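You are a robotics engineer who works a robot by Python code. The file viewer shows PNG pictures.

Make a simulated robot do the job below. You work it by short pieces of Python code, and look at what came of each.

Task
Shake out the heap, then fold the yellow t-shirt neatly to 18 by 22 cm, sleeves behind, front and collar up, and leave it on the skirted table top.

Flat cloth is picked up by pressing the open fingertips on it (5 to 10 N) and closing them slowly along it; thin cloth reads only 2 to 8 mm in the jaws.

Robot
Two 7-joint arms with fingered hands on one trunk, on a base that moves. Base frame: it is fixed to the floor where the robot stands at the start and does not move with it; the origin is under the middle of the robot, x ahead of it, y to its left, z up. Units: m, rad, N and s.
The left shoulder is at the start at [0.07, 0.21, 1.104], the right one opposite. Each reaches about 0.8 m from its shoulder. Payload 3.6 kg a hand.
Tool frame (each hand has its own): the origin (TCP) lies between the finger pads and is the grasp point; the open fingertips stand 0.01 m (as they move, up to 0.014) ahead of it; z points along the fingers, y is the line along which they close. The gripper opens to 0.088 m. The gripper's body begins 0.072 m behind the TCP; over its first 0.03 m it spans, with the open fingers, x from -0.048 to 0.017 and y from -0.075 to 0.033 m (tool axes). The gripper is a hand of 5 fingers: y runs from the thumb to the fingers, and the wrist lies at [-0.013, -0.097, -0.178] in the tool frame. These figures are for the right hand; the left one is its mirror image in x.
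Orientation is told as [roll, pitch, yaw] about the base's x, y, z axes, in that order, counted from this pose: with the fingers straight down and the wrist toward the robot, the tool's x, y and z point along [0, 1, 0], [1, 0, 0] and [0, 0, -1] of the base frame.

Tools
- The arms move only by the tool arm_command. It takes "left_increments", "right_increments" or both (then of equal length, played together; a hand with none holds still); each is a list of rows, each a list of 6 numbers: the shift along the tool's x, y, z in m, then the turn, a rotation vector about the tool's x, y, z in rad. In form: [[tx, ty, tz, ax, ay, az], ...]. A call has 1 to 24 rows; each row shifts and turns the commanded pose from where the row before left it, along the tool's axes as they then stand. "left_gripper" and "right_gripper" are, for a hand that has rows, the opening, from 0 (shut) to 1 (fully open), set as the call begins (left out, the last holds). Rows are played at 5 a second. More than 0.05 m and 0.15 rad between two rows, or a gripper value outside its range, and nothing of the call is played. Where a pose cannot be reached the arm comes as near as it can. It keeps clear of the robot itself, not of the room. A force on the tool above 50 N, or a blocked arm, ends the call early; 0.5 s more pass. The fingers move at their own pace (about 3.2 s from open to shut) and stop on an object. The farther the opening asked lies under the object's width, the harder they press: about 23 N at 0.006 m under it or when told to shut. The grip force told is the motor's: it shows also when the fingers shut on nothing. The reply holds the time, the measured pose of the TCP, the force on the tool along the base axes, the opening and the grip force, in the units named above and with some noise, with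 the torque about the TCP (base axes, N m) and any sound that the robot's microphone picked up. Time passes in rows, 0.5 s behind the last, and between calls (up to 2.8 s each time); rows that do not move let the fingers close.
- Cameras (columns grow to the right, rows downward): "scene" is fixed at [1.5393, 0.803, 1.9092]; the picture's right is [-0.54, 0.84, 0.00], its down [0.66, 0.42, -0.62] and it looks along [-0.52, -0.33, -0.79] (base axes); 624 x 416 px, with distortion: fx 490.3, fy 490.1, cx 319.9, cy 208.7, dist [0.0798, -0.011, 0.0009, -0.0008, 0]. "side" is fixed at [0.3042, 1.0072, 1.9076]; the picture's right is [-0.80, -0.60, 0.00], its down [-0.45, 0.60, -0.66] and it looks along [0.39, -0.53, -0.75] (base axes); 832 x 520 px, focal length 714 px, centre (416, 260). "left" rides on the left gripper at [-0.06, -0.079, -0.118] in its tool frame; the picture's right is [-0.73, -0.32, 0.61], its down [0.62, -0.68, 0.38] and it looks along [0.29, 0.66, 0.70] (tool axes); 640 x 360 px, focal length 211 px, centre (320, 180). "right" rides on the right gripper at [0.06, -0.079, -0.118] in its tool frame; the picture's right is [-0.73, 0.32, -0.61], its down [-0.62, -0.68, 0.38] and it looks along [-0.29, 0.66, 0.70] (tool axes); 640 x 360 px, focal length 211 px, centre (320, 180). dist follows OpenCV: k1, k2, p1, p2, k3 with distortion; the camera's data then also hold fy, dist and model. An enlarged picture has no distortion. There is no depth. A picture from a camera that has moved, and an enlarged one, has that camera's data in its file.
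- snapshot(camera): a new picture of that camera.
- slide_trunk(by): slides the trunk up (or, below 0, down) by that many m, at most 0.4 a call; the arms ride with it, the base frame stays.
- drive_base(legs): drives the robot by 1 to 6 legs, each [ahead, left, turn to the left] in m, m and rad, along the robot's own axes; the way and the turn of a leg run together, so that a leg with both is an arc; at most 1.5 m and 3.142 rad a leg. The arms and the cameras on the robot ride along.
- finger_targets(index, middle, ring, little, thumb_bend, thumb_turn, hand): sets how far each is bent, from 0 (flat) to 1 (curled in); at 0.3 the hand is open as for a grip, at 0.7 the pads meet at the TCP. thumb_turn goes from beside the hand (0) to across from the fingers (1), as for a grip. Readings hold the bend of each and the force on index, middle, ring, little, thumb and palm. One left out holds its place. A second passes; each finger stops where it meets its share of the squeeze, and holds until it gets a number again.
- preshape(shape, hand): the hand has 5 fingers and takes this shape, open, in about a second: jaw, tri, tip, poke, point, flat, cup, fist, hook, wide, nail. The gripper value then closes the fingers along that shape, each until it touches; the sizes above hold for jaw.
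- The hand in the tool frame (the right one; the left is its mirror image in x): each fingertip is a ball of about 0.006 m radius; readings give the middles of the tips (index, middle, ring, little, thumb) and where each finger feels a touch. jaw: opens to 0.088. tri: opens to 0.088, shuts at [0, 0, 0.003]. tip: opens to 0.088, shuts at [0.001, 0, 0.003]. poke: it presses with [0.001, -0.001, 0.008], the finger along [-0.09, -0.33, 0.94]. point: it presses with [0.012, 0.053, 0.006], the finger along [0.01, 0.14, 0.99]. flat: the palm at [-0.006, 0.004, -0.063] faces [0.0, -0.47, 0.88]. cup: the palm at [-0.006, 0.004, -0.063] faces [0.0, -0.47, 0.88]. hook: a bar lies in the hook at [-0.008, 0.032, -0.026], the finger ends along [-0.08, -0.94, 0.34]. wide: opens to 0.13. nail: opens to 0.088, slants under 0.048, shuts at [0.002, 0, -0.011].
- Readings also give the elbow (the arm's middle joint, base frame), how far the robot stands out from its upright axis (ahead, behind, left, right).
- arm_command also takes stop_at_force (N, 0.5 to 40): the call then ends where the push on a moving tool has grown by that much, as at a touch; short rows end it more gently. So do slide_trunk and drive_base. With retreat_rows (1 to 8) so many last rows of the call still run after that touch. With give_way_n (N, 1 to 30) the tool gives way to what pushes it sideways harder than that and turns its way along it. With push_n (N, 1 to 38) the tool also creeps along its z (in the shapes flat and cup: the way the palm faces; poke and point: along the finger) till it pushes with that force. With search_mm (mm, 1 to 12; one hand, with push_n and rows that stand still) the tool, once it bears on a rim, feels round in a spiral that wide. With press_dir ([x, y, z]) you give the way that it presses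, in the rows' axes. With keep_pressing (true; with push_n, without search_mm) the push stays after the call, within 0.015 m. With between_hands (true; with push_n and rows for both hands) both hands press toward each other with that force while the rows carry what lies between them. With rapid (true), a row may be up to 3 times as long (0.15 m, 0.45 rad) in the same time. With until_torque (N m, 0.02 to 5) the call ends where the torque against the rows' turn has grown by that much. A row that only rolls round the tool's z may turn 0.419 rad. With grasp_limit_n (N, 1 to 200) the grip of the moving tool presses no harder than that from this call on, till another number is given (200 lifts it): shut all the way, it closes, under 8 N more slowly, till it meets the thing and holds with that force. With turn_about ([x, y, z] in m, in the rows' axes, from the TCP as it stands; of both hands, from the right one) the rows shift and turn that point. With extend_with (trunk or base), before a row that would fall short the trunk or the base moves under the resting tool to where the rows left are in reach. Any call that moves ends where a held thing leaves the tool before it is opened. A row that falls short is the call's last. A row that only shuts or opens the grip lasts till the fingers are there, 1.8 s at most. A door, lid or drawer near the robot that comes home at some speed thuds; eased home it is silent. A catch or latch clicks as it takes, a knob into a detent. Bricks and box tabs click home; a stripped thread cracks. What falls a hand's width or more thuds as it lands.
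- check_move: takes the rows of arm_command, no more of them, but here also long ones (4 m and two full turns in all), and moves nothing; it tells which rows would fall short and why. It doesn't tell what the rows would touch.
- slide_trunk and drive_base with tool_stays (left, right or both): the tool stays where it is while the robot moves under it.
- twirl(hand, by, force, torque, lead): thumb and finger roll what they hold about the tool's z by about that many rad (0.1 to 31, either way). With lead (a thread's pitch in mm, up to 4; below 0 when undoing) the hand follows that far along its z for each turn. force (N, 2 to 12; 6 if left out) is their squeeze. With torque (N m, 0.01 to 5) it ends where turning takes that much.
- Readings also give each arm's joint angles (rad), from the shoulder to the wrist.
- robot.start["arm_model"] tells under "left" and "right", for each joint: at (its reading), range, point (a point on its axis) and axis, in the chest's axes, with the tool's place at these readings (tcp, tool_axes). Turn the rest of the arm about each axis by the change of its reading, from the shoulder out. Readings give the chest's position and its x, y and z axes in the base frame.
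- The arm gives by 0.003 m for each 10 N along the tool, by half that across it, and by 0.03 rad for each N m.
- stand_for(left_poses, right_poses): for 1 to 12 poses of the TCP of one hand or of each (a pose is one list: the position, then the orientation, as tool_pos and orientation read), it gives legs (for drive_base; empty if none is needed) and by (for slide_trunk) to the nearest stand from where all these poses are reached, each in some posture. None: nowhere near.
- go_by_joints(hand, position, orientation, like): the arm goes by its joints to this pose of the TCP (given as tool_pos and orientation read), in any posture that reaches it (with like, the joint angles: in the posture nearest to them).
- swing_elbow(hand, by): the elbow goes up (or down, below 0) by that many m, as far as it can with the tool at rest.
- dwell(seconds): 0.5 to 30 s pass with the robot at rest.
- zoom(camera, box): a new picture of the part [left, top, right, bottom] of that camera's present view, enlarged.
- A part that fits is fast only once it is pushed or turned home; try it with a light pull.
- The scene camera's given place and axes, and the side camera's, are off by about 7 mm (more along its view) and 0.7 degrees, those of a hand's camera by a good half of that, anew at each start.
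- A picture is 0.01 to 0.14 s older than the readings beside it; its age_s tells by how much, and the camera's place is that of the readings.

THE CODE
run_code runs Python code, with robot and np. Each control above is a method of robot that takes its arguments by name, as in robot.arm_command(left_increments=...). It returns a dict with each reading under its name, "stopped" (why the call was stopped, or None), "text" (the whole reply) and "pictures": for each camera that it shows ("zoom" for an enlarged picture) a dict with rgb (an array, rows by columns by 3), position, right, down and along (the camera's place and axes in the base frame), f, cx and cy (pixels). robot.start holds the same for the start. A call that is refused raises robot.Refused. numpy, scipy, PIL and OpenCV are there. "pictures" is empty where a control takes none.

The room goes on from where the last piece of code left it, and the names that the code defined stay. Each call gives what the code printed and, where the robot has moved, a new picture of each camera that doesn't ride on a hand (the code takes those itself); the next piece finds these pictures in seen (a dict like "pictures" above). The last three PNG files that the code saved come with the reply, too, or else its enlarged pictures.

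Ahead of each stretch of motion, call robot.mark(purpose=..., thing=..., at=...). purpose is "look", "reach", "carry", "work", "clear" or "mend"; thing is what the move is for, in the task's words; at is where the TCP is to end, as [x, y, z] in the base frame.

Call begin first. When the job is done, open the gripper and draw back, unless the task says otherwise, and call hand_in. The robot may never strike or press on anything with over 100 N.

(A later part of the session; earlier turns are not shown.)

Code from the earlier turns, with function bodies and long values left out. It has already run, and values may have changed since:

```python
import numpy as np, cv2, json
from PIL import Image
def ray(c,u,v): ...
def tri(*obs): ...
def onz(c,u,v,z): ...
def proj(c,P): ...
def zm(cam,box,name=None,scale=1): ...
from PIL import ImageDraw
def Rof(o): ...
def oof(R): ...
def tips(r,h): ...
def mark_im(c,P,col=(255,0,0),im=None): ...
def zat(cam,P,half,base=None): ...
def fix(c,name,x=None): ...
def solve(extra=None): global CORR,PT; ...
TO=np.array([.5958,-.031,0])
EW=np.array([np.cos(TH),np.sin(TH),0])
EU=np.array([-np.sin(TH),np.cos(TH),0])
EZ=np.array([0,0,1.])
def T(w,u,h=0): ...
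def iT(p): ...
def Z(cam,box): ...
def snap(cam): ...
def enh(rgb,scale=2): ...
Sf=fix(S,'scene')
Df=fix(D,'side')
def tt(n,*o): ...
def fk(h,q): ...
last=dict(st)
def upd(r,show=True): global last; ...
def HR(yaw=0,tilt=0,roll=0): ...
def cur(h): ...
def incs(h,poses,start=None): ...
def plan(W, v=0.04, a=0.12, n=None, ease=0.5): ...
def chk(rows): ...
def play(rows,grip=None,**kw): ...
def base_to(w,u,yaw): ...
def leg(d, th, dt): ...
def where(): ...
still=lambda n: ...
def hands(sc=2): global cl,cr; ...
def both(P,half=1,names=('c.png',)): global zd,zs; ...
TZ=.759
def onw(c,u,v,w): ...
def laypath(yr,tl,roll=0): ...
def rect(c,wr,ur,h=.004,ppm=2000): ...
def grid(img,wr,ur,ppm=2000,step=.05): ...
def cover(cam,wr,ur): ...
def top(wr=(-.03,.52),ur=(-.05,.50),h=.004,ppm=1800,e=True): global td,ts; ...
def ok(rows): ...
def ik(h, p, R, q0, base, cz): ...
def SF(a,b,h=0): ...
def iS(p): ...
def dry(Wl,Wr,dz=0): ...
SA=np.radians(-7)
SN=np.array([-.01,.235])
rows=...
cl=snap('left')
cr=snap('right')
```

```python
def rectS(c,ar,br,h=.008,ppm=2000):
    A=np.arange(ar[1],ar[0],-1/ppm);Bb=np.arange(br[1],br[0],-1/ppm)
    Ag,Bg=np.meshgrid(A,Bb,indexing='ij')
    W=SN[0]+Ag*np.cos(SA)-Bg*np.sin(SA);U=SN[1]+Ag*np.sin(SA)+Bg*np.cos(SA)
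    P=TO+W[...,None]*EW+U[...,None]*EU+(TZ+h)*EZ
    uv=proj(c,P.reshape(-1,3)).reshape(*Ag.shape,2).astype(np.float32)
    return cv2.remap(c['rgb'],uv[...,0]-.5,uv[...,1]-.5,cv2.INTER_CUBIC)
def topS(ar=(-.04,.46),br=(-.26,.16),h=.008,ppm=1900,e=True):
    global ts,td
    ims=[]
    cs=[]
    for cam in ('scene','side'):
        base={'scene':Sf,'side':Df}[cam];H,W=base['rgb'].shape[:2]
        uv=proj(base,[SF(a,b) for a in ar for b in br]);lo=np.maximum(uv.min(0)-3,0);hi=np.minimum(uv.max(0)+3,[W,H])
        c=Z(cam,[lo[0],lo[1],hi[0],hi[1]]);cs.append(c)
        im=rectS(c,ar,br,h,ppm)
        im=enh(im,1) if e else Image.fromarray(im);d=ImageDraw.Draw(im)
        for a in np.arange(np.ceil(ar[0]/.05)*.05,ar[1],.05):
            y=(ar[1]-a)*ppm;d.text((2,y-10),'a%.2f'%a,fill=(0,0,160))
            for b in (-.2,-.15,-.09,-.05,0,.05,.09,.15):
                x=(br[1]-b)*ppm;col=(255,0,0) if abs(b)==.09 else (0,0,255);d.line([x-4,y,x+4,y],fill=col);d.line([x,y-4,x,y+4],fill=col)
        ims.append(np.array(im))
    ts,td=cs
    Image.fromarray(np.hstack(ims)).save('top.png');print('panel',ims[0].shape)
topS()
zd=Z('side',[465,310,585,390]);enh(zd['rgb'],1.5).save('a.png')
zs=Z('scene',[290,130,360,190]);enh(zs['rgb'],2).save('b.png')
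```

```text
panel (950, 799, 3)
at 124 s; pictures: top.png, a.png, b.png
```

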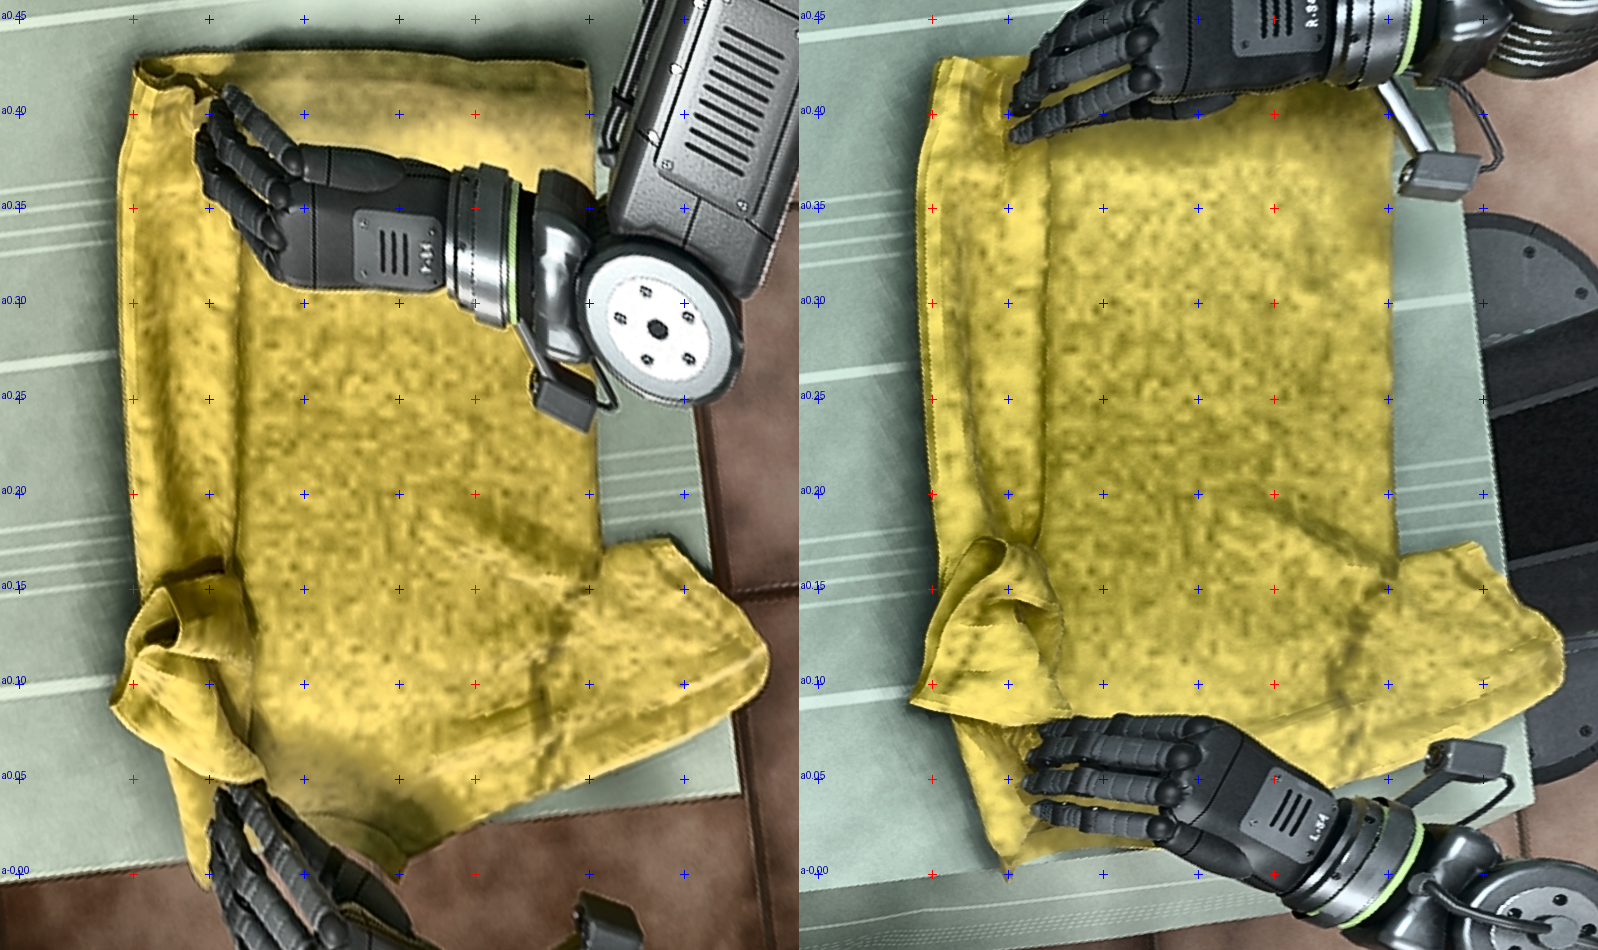

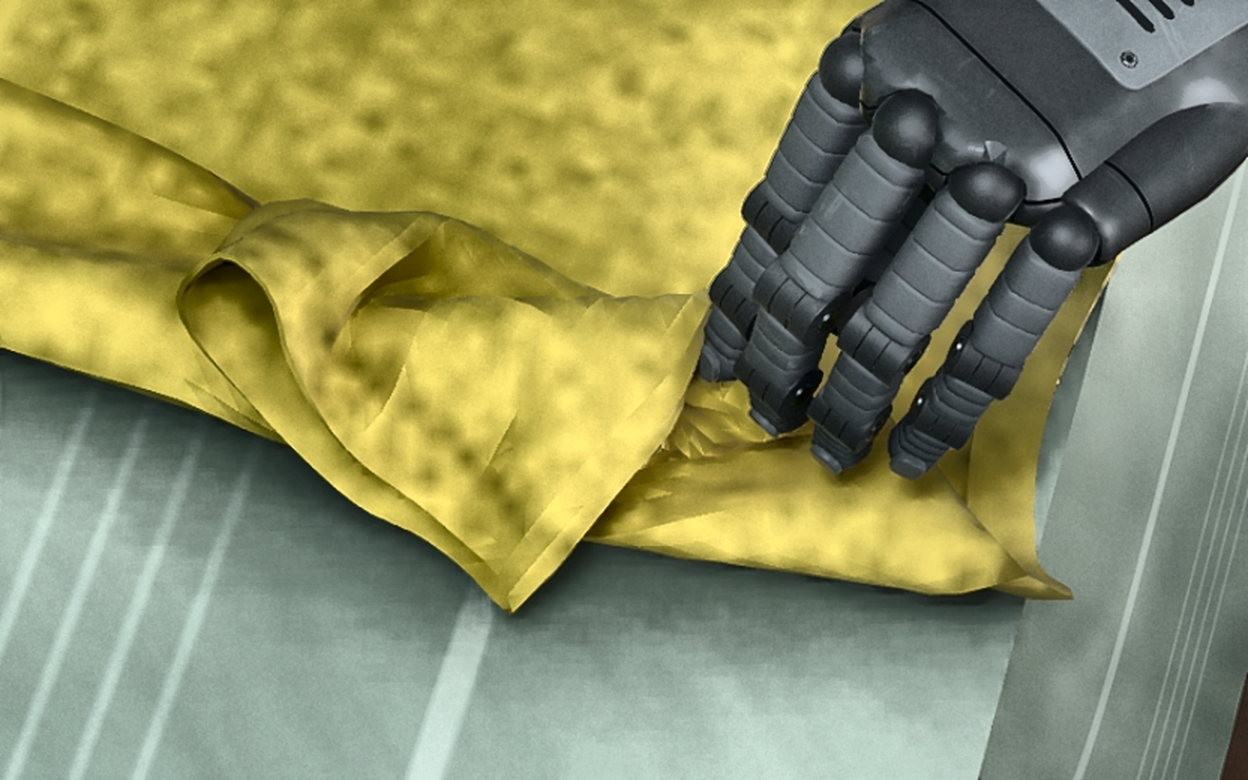

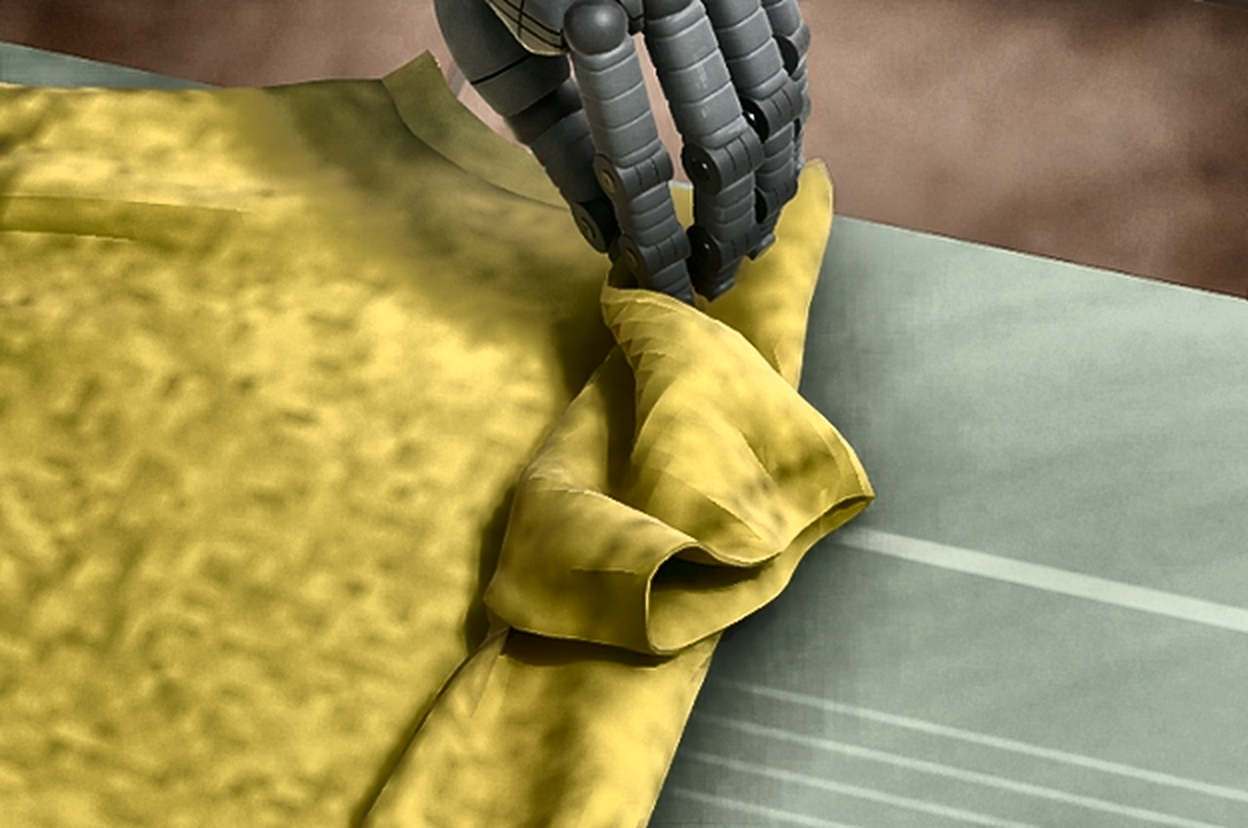

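```python
robot.mark(purpose='clear',thing='yellow t-shirt shoulder',at=list(map(float,SF(.06,.06,.085))))
rows=plan({'left':[(SF(.058,.05,.036),HR(58,32))]},n=6)
play(rows,{'left':.36})
robot.mark(purpose='reach',thing='yellow t-shirt sleeve',at=list(map(float,SF(.085,.095,.08))))
rows=plan({'left':[(SF(.045,.052,.07),HR(65,22)),(SF(.08,.09,.09),HR(85,5))]},v=.025)
if ok(rows): play(rows)
else: chk(rows)
cl=Z('left',[260,100,560,320]);enh(cl['rgb'],2).save('c.png')
zd=Z('side',[465,320,585,400]);enh(zd['rgb'],1.5).save('a.png')
zs=Z('scene',[290,130,370,190]);enh(zs['rgb'],2).save('b.png')
```

```text
t 125.3 stopped None
  left [0.0538 0.2778 0.0359] ori [  0.1 -31.8  57.8] F [0.1, 0.3, 0.8] w 0.0314 g 0.0 ff [0.0, 0.0, 0.0, 0.0, 0.0, 0.0]
  right [0.3851 0.2358 0.0238] ori [ -0.1 -23.9  83.8] F [0.4, 0.3, 0.0] w 0.0 g 22.7 ff [0.0, 0.0, 0.0, 0.0, 0.0, 0.0]
  > left joints allow a turn about the tool's z of: [1.92, -3.316]
  > stops so far: 1
t 127.3 stopped None
  left [0.0801 0.3146 0.0907] ori [ 0.  -5.  85.1] F [-0.2, 0.0, -0.1] w 0.0314 g 0.0 ff [0.0, 0.1, 0.0, 0.0, 0.0, 0.0]
  right [0.3854 0.2357 0.0237] ori [  0.  -23.8  83.8] F [0.4, 0.4, 0.1] w 0.0 g 23.4 ff [0.0, 0.1, 0.0, 0.1, 0.0, 0.0]
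  > left joints allow a turn about the tool's z of: [1.222, -1.222]
  > stops so far: 1
at 127 s; pictures: scene, side, c.png, a.png, b.png
```

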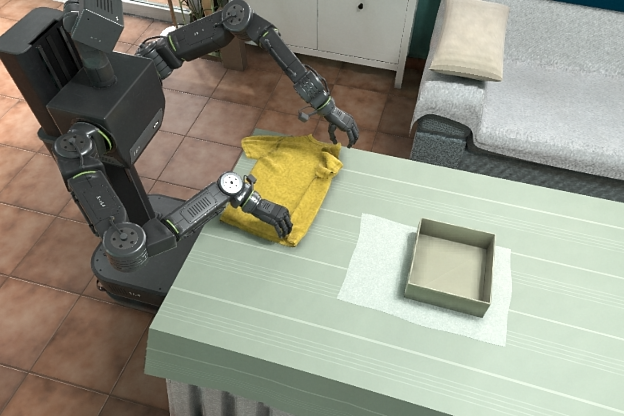

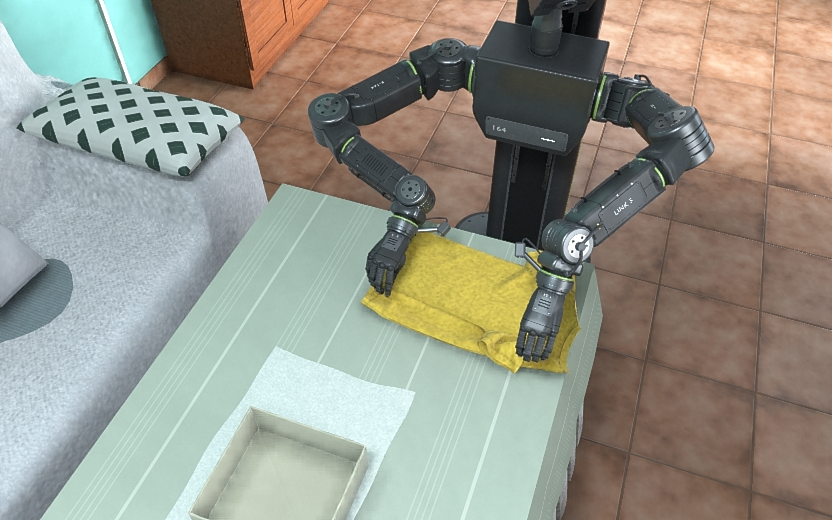

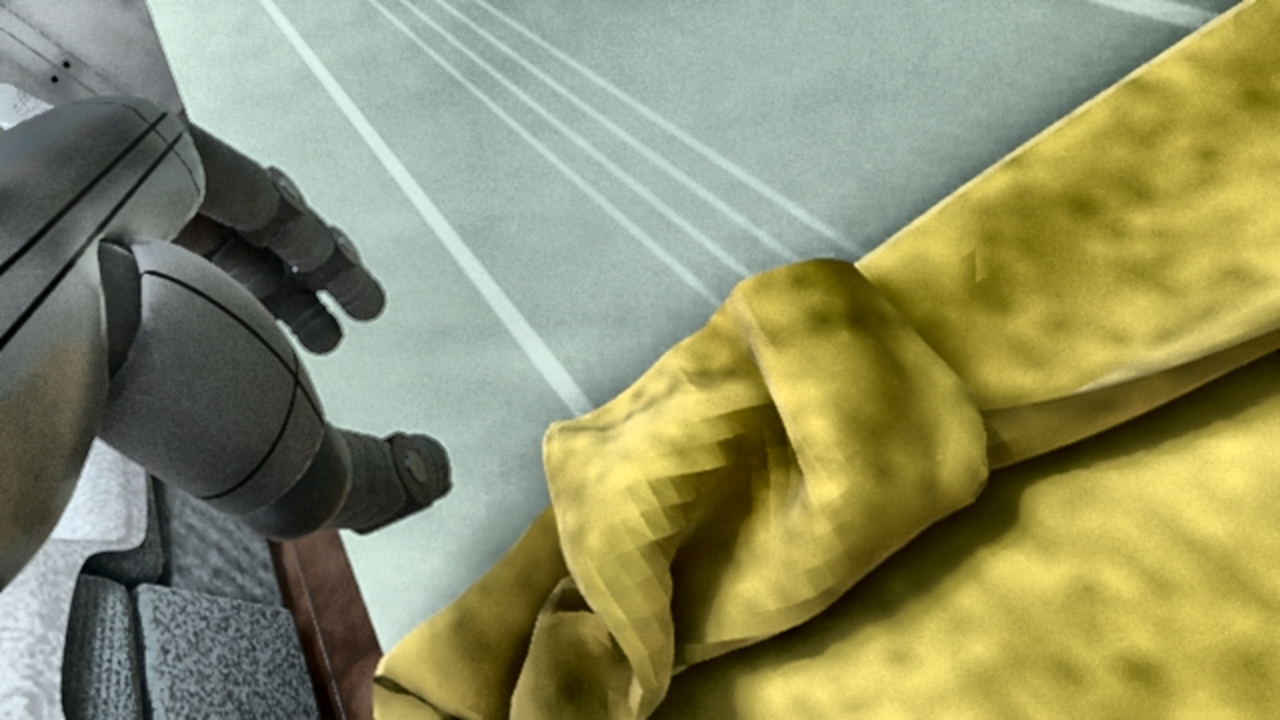

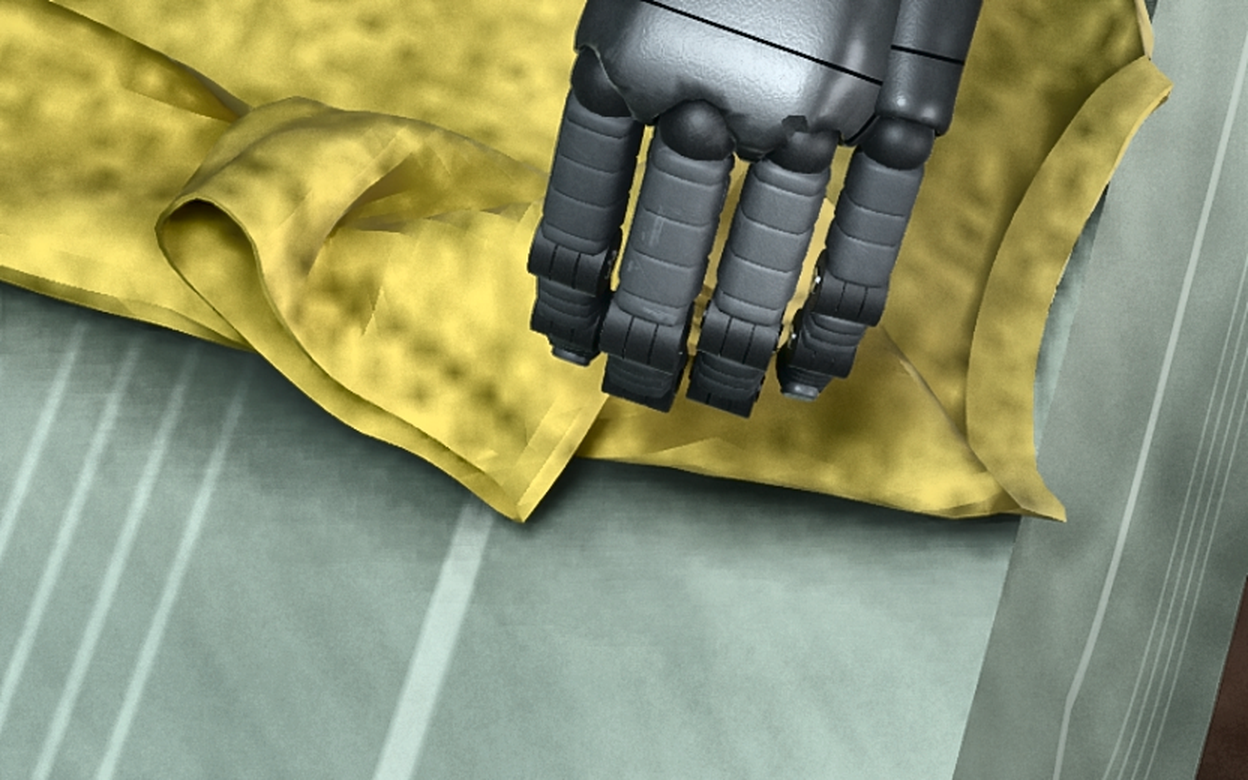

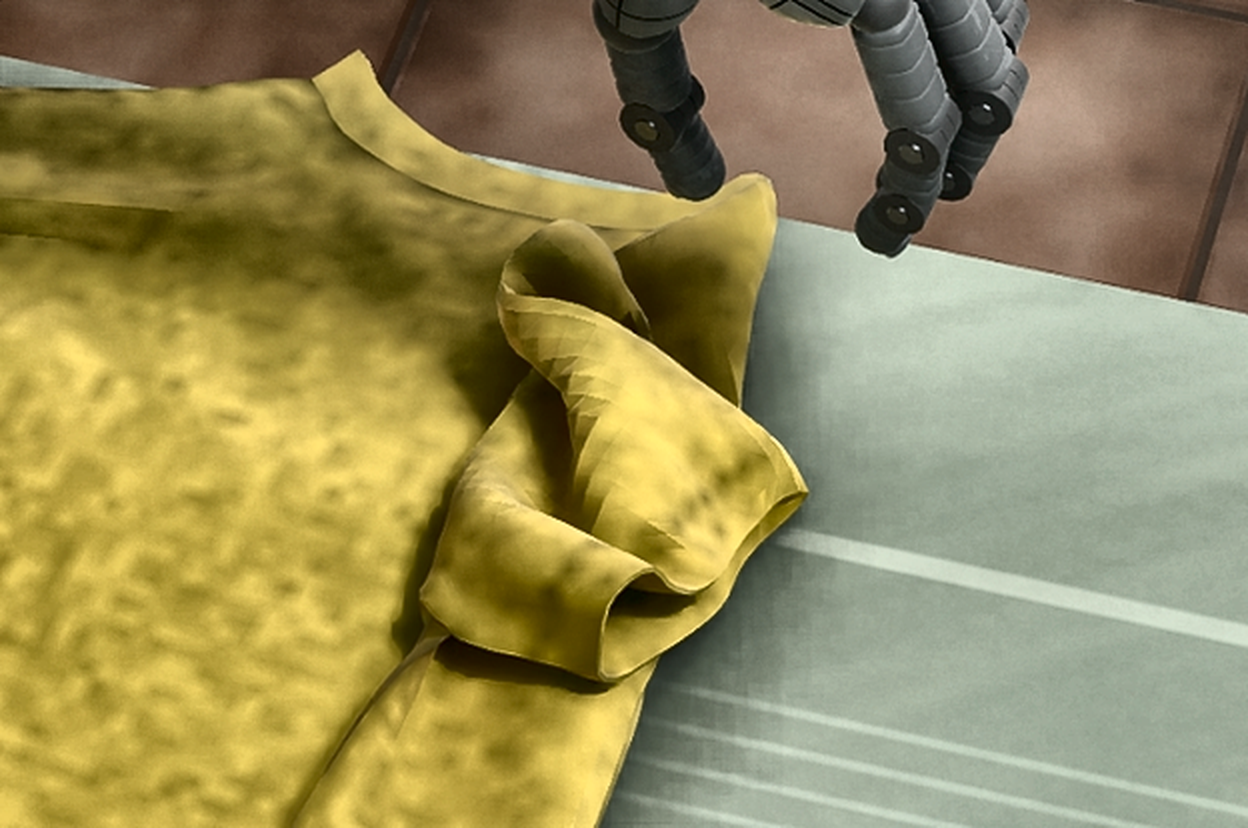

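```python
def ts_(n,*o):
    p,e=tri(*o);print(n,iS(p),e);return p
ts_('cuff top',(zd,525/1.5,520/1.5),(zs,807/2,492/2),(cl,549/2,426/2))
ts_('cuff low top',(zd,200/1.5,199/1.5),(zs,630/2,575/2))
ts_('cuff loop',(zd,245/1.5,232/1.5),(zs,660/2,573/2),(cl,738/2,285/2))
ts_('cuff low bottom',(zd,160/1.5,240/1.5),(zs,603/2,672/2),(cl,850/2,262/2))
ts_('cuff valley',(zd,350/1.5,385/1.5),(zs,700/2,592/2))
ts_('armpit',(zd,248/1.5,110/1.5),(zs,440/2,637/2),(cl,982/2,410/2))
ts_('shoulder loop',(zs,502/2,295/2),(cl,645/2,715/2))
ts_('neck L',(zd,1066/1.5,520/1.5),(zs,755/2,175/2),(cl,378/2,675/2))
ts_('neck R',(zd,1170/1.5,92/1.5),(zs,360/2,52/2))
```

```text
cuff top [0.0883 0.102  0.0078] [0.0004, 0.0012, 0.0015]
cuff low top [0.164  0.0894 0.0508] [0.0012, 0.0012]
cuff loop [0.1543 0.0897 0.043 ] [0.0011, 0.0021, 0.0015]
cuff low bottom [0.1742 0.0866 0.028 ] [0.0021, 0.0011, 0.0028]
cuff valley [0.129  0.0924 0.0127] [0.0003, 0.0003]
armpit [0.1724 0.0475 0.0221] [0.0018, 0.0002, 0.0016]
shoulder loop [0.0858 0.0242 0.0379] [0.0018, 0.0018]
neck L [-0.0003  0.058   0.0095] [0.005, 0.0032, 0.0072]
neck R [ 0.0083 -0.0421  0.0212] [0.0008, 0.0008]
at 127 s; pictures: none, as the robot has not moved
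```

```python
robot.mark(purpose='reach',thing='yellow t-shirt sleeve',at=list(map(float,SF(.101,.098,.014))))
rows=plan({'left':[(SF(.099,.100,.05),HR(83,-9)),(SF(.101,.098,.0145),HR(83,-13))]},v=.016)
if ok(rows):
    play(rows,{'left':.39})
    print(iS(tips(last,'left')))
    cl=Z('left',[240,120,480,300]);enh(cl['rgb'],2).save('a.png')
    zs=Z('scene',[290,130,370,190]);enh(zs['rgb'],2).save('b.png')
else: chk(rows)
```

```text
t 129.2 stopped None
  left [0.1027 0.3205 0.0142] ori [ 0.  13.  82.9] F [0.4, 0.2, -0.2] w 0.0334 g 0.1 ff [0.1, 0.0, 0.0, 0.0, 0.0, 0.0]
  right [0.3856 0.2357 0.0238] ori [  0.  -23.9  83.8] F [0.8, 0.7, -0.6] w 0.0 g 23.3 ff [0.0, 0.0, 0.1, 0.0, 0.1, 0.0]
  > left joints allow a turn about the tool's z of: [0.524, -0.698]
  > stops so far: 1
[[0.1061 0.1193 0.0048]
 [0.0912 0.1201 0.0067]
 [0.0785 0.1214 0.009 ]
 [0.0655 0.125  0.0192]
 [0.1021 0.0745 0.0171]]
at 129 s; pictures: scene, side, a.png, b.png
```

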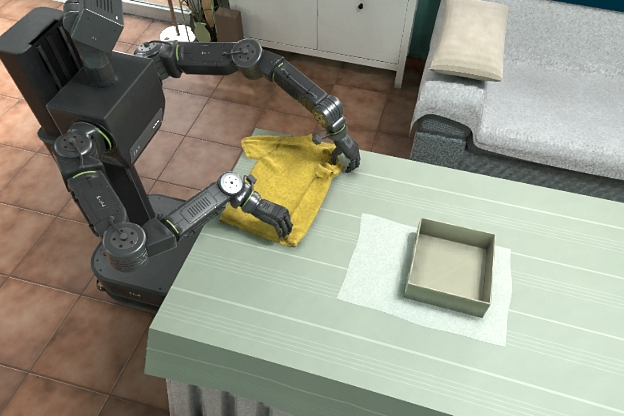

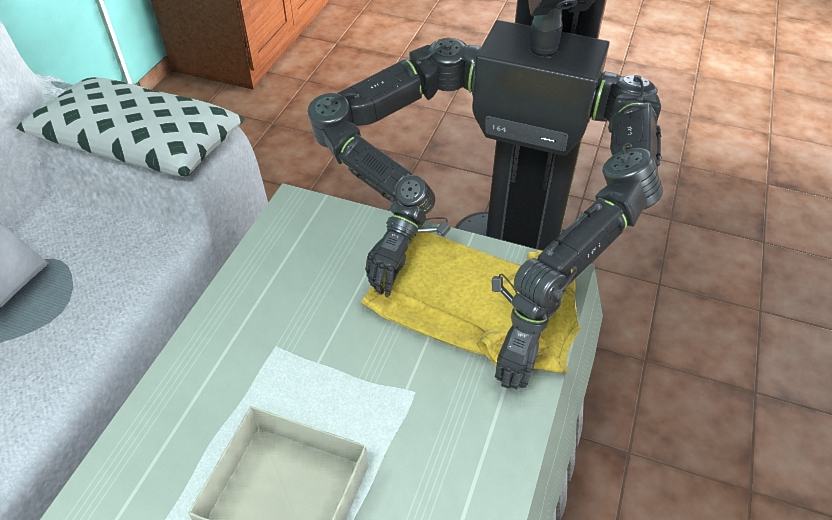

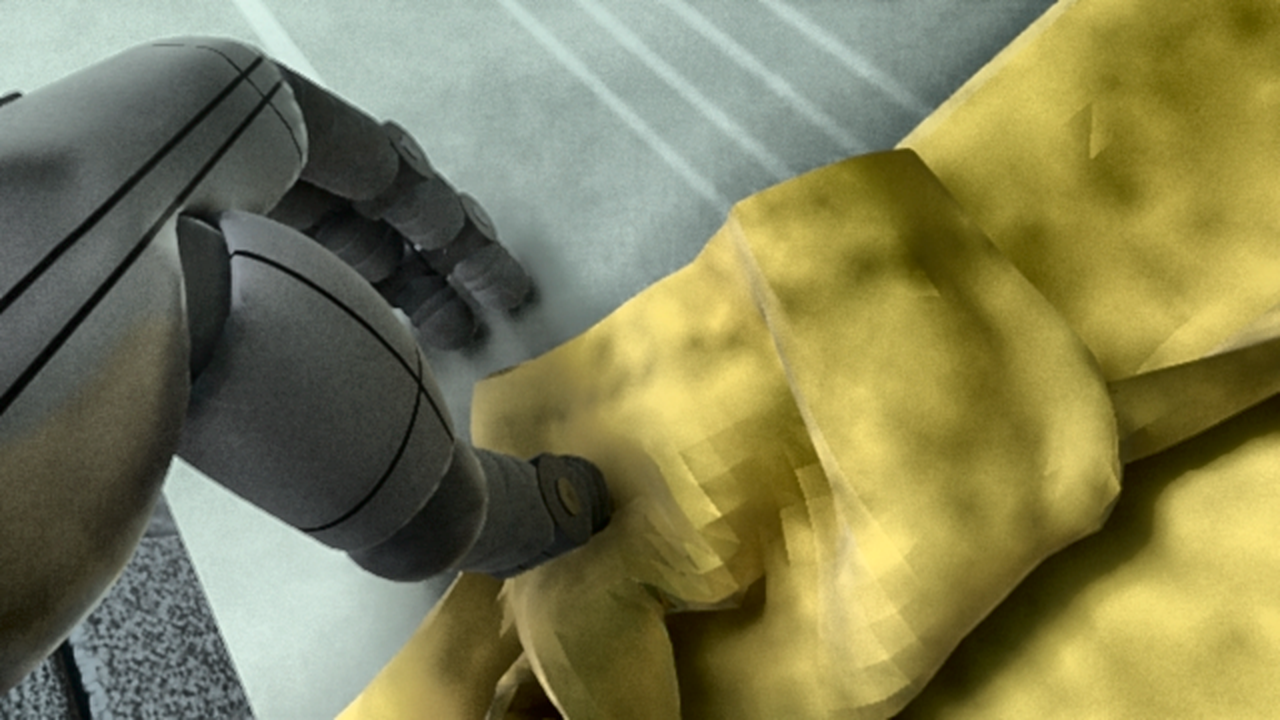

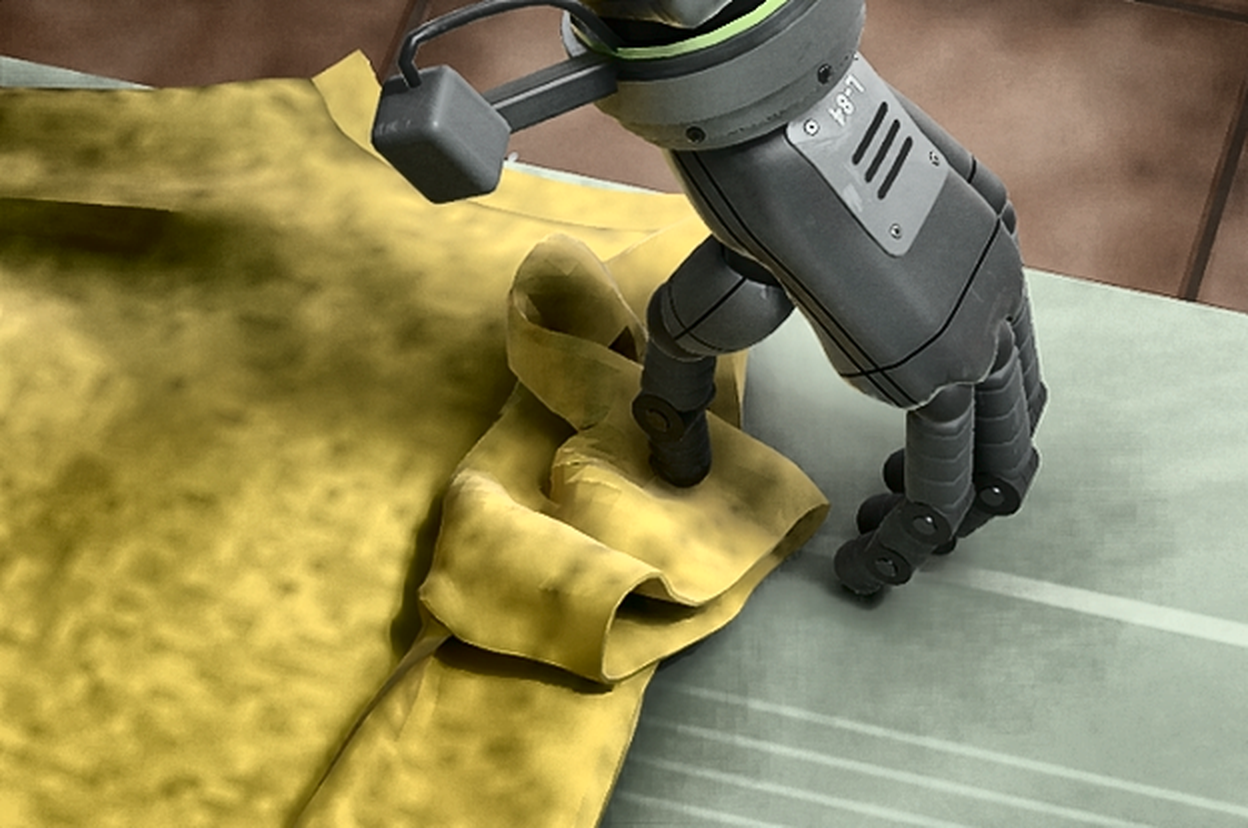

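```python
p,R=cur('left');d=R.T@(-.0035*EZ-.003*EU)
r=upd(robot.arm_command(left_increments=[[0.]*6]+[[*map(float,d/5),0,0,0]]*5+still(2),left_gripper=0))
print(last['left_fingertips'])
robot.mark(purpose='work',thing='yellow t-shirt sleeve (fold in)',at=list(map(float,SF(.095,-.035,.03))))
rows=plan({'left':[(SF(.10,.095,.04),HR(83,-6)),(SF(.098,.07,.075),HR(83,6))]},v=.018)
play(rows)
cl=snap('left');enh(cl['rgb'],2).save('a.png')
zs=Z('scene',[280,120,370,190]);enh(zs['rgb'],2).save('b.png')
```

```text
t 133.0 stopped None
  left [0.1028 0.3179 0.0115] ori [ 0.1 12.9 82.9] F [0.8, 0.5, 1.2] w 0.0 g 23.1 ff [0.0, 0.1, 0.0, 0.1, 0.0, 0.1]
  right [0.3856 0.2357 0.0237] ori [  0.  -23.9  83.8] F [0.9, 0.7, -0.4] w 0.0 g 22.9 ff [0.0, 0.1, 0.0, 0.0, 0.0, 0.0]
  > left joints allow a turn about the tool's z of: [0.524, -0.698]
  > stops so far: 1
[[-0.0056, 0.0025, 0.0042], [0.0118, 0.001, 0.0035], [0.0228, -0.0016, 0.0013], [0.0359, 0.0, -0.0102], [0.0013, 0.0009, 0.0011]]
t 134.7 stopped None
  left [0.0957 0.2921 0.0741] ori [-0.3 -5.9 83.1] F [0.0, 0.7, 0.0] w 0.0 g 23.4 ff [0.0, 0.0, 0.0, 0.0, 0.0, 0.0]
  right [0.3853 0.2358 0.0236] ori [  0.  -23.8  83.8] F [1.0, 0.5, -0.8] w 0.0 g 22.8 ff [0.0, 0.0, 0.0, 0.0, 0.0, 0.0]
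  > left joints allow a turn about the tool's z of: [1.396, -1.396]
  > stops so far: 1
at 135 s; pictures: scene, side, a.png, b.png
```

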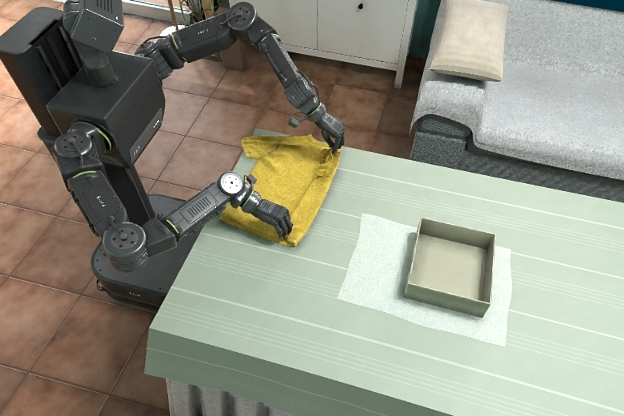

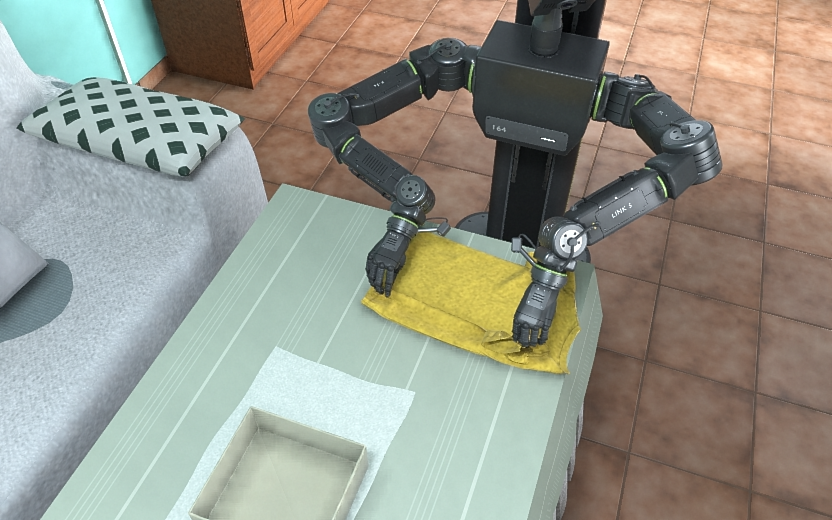

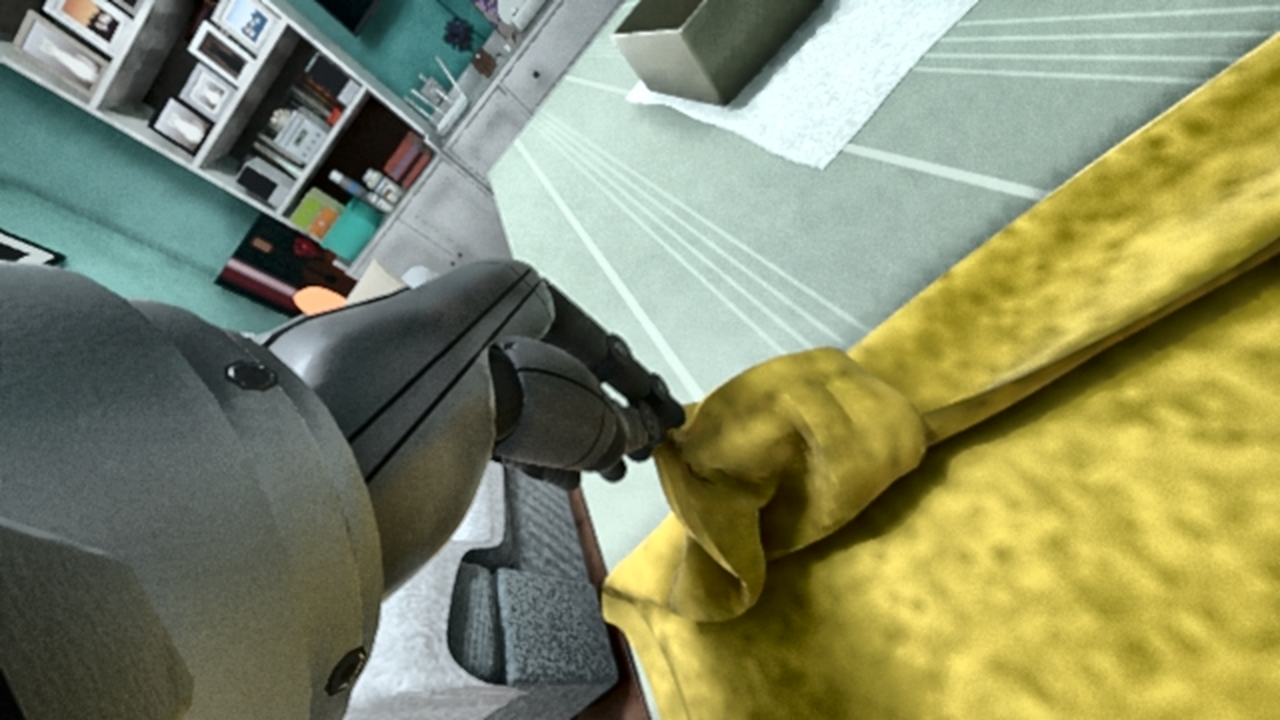

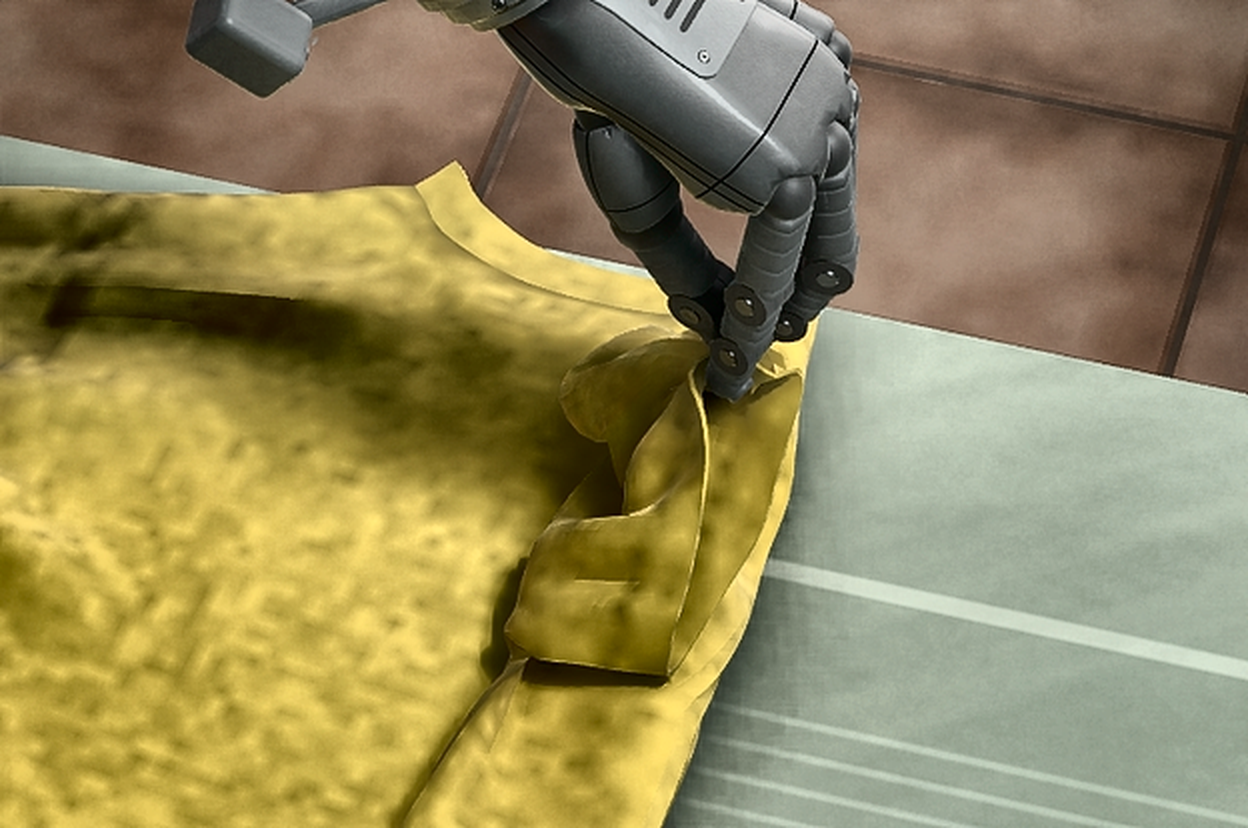

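```python
rows=plan({'left':[(SF(.096,.03,.09),HR(82,16)),(SF(.094,-.015,.066),HR(80,25)),(SF(.093,-.036,.03),HR(78,28))]},v=.018)
if ok(rows): play(rows)
else: chk(rows)
print(last['left_elbow'])
cl=snap('left');enh(cl['rgb'],2).save('a.png')
zs=Z('scene',[265,120,365,195]);enh(zs['rgb'],2).save('b.png')
topS()
```

```text
t 137.2 stopped None
  left [0.0778 0.1878 0.0298] ori [  0.2 -28.1  77.9] F [0.1, 0.6, 0.9] w 0.0 g 23.2 ff [0.0, 0.0, 0.0, 0.0, 0.1, 0.0]
  right [0.3851 0.2357 0.0238] ori [  0.  -23.8  83.8] F [0.9, 0.5, -1.4] w 0.0 g 22.8 ff [0.0, 0.0, 0.0, 0.1, 0.1, 0.1]
  > left joints allow a turn about the tool's z of: [5.934, -1.571]
  > stops so far: 1
[0.425, -0.188, 1.015]
panel (950, 799, 3)
at 137 s; pictures: scene, side, a.png, b.png, top.png
```

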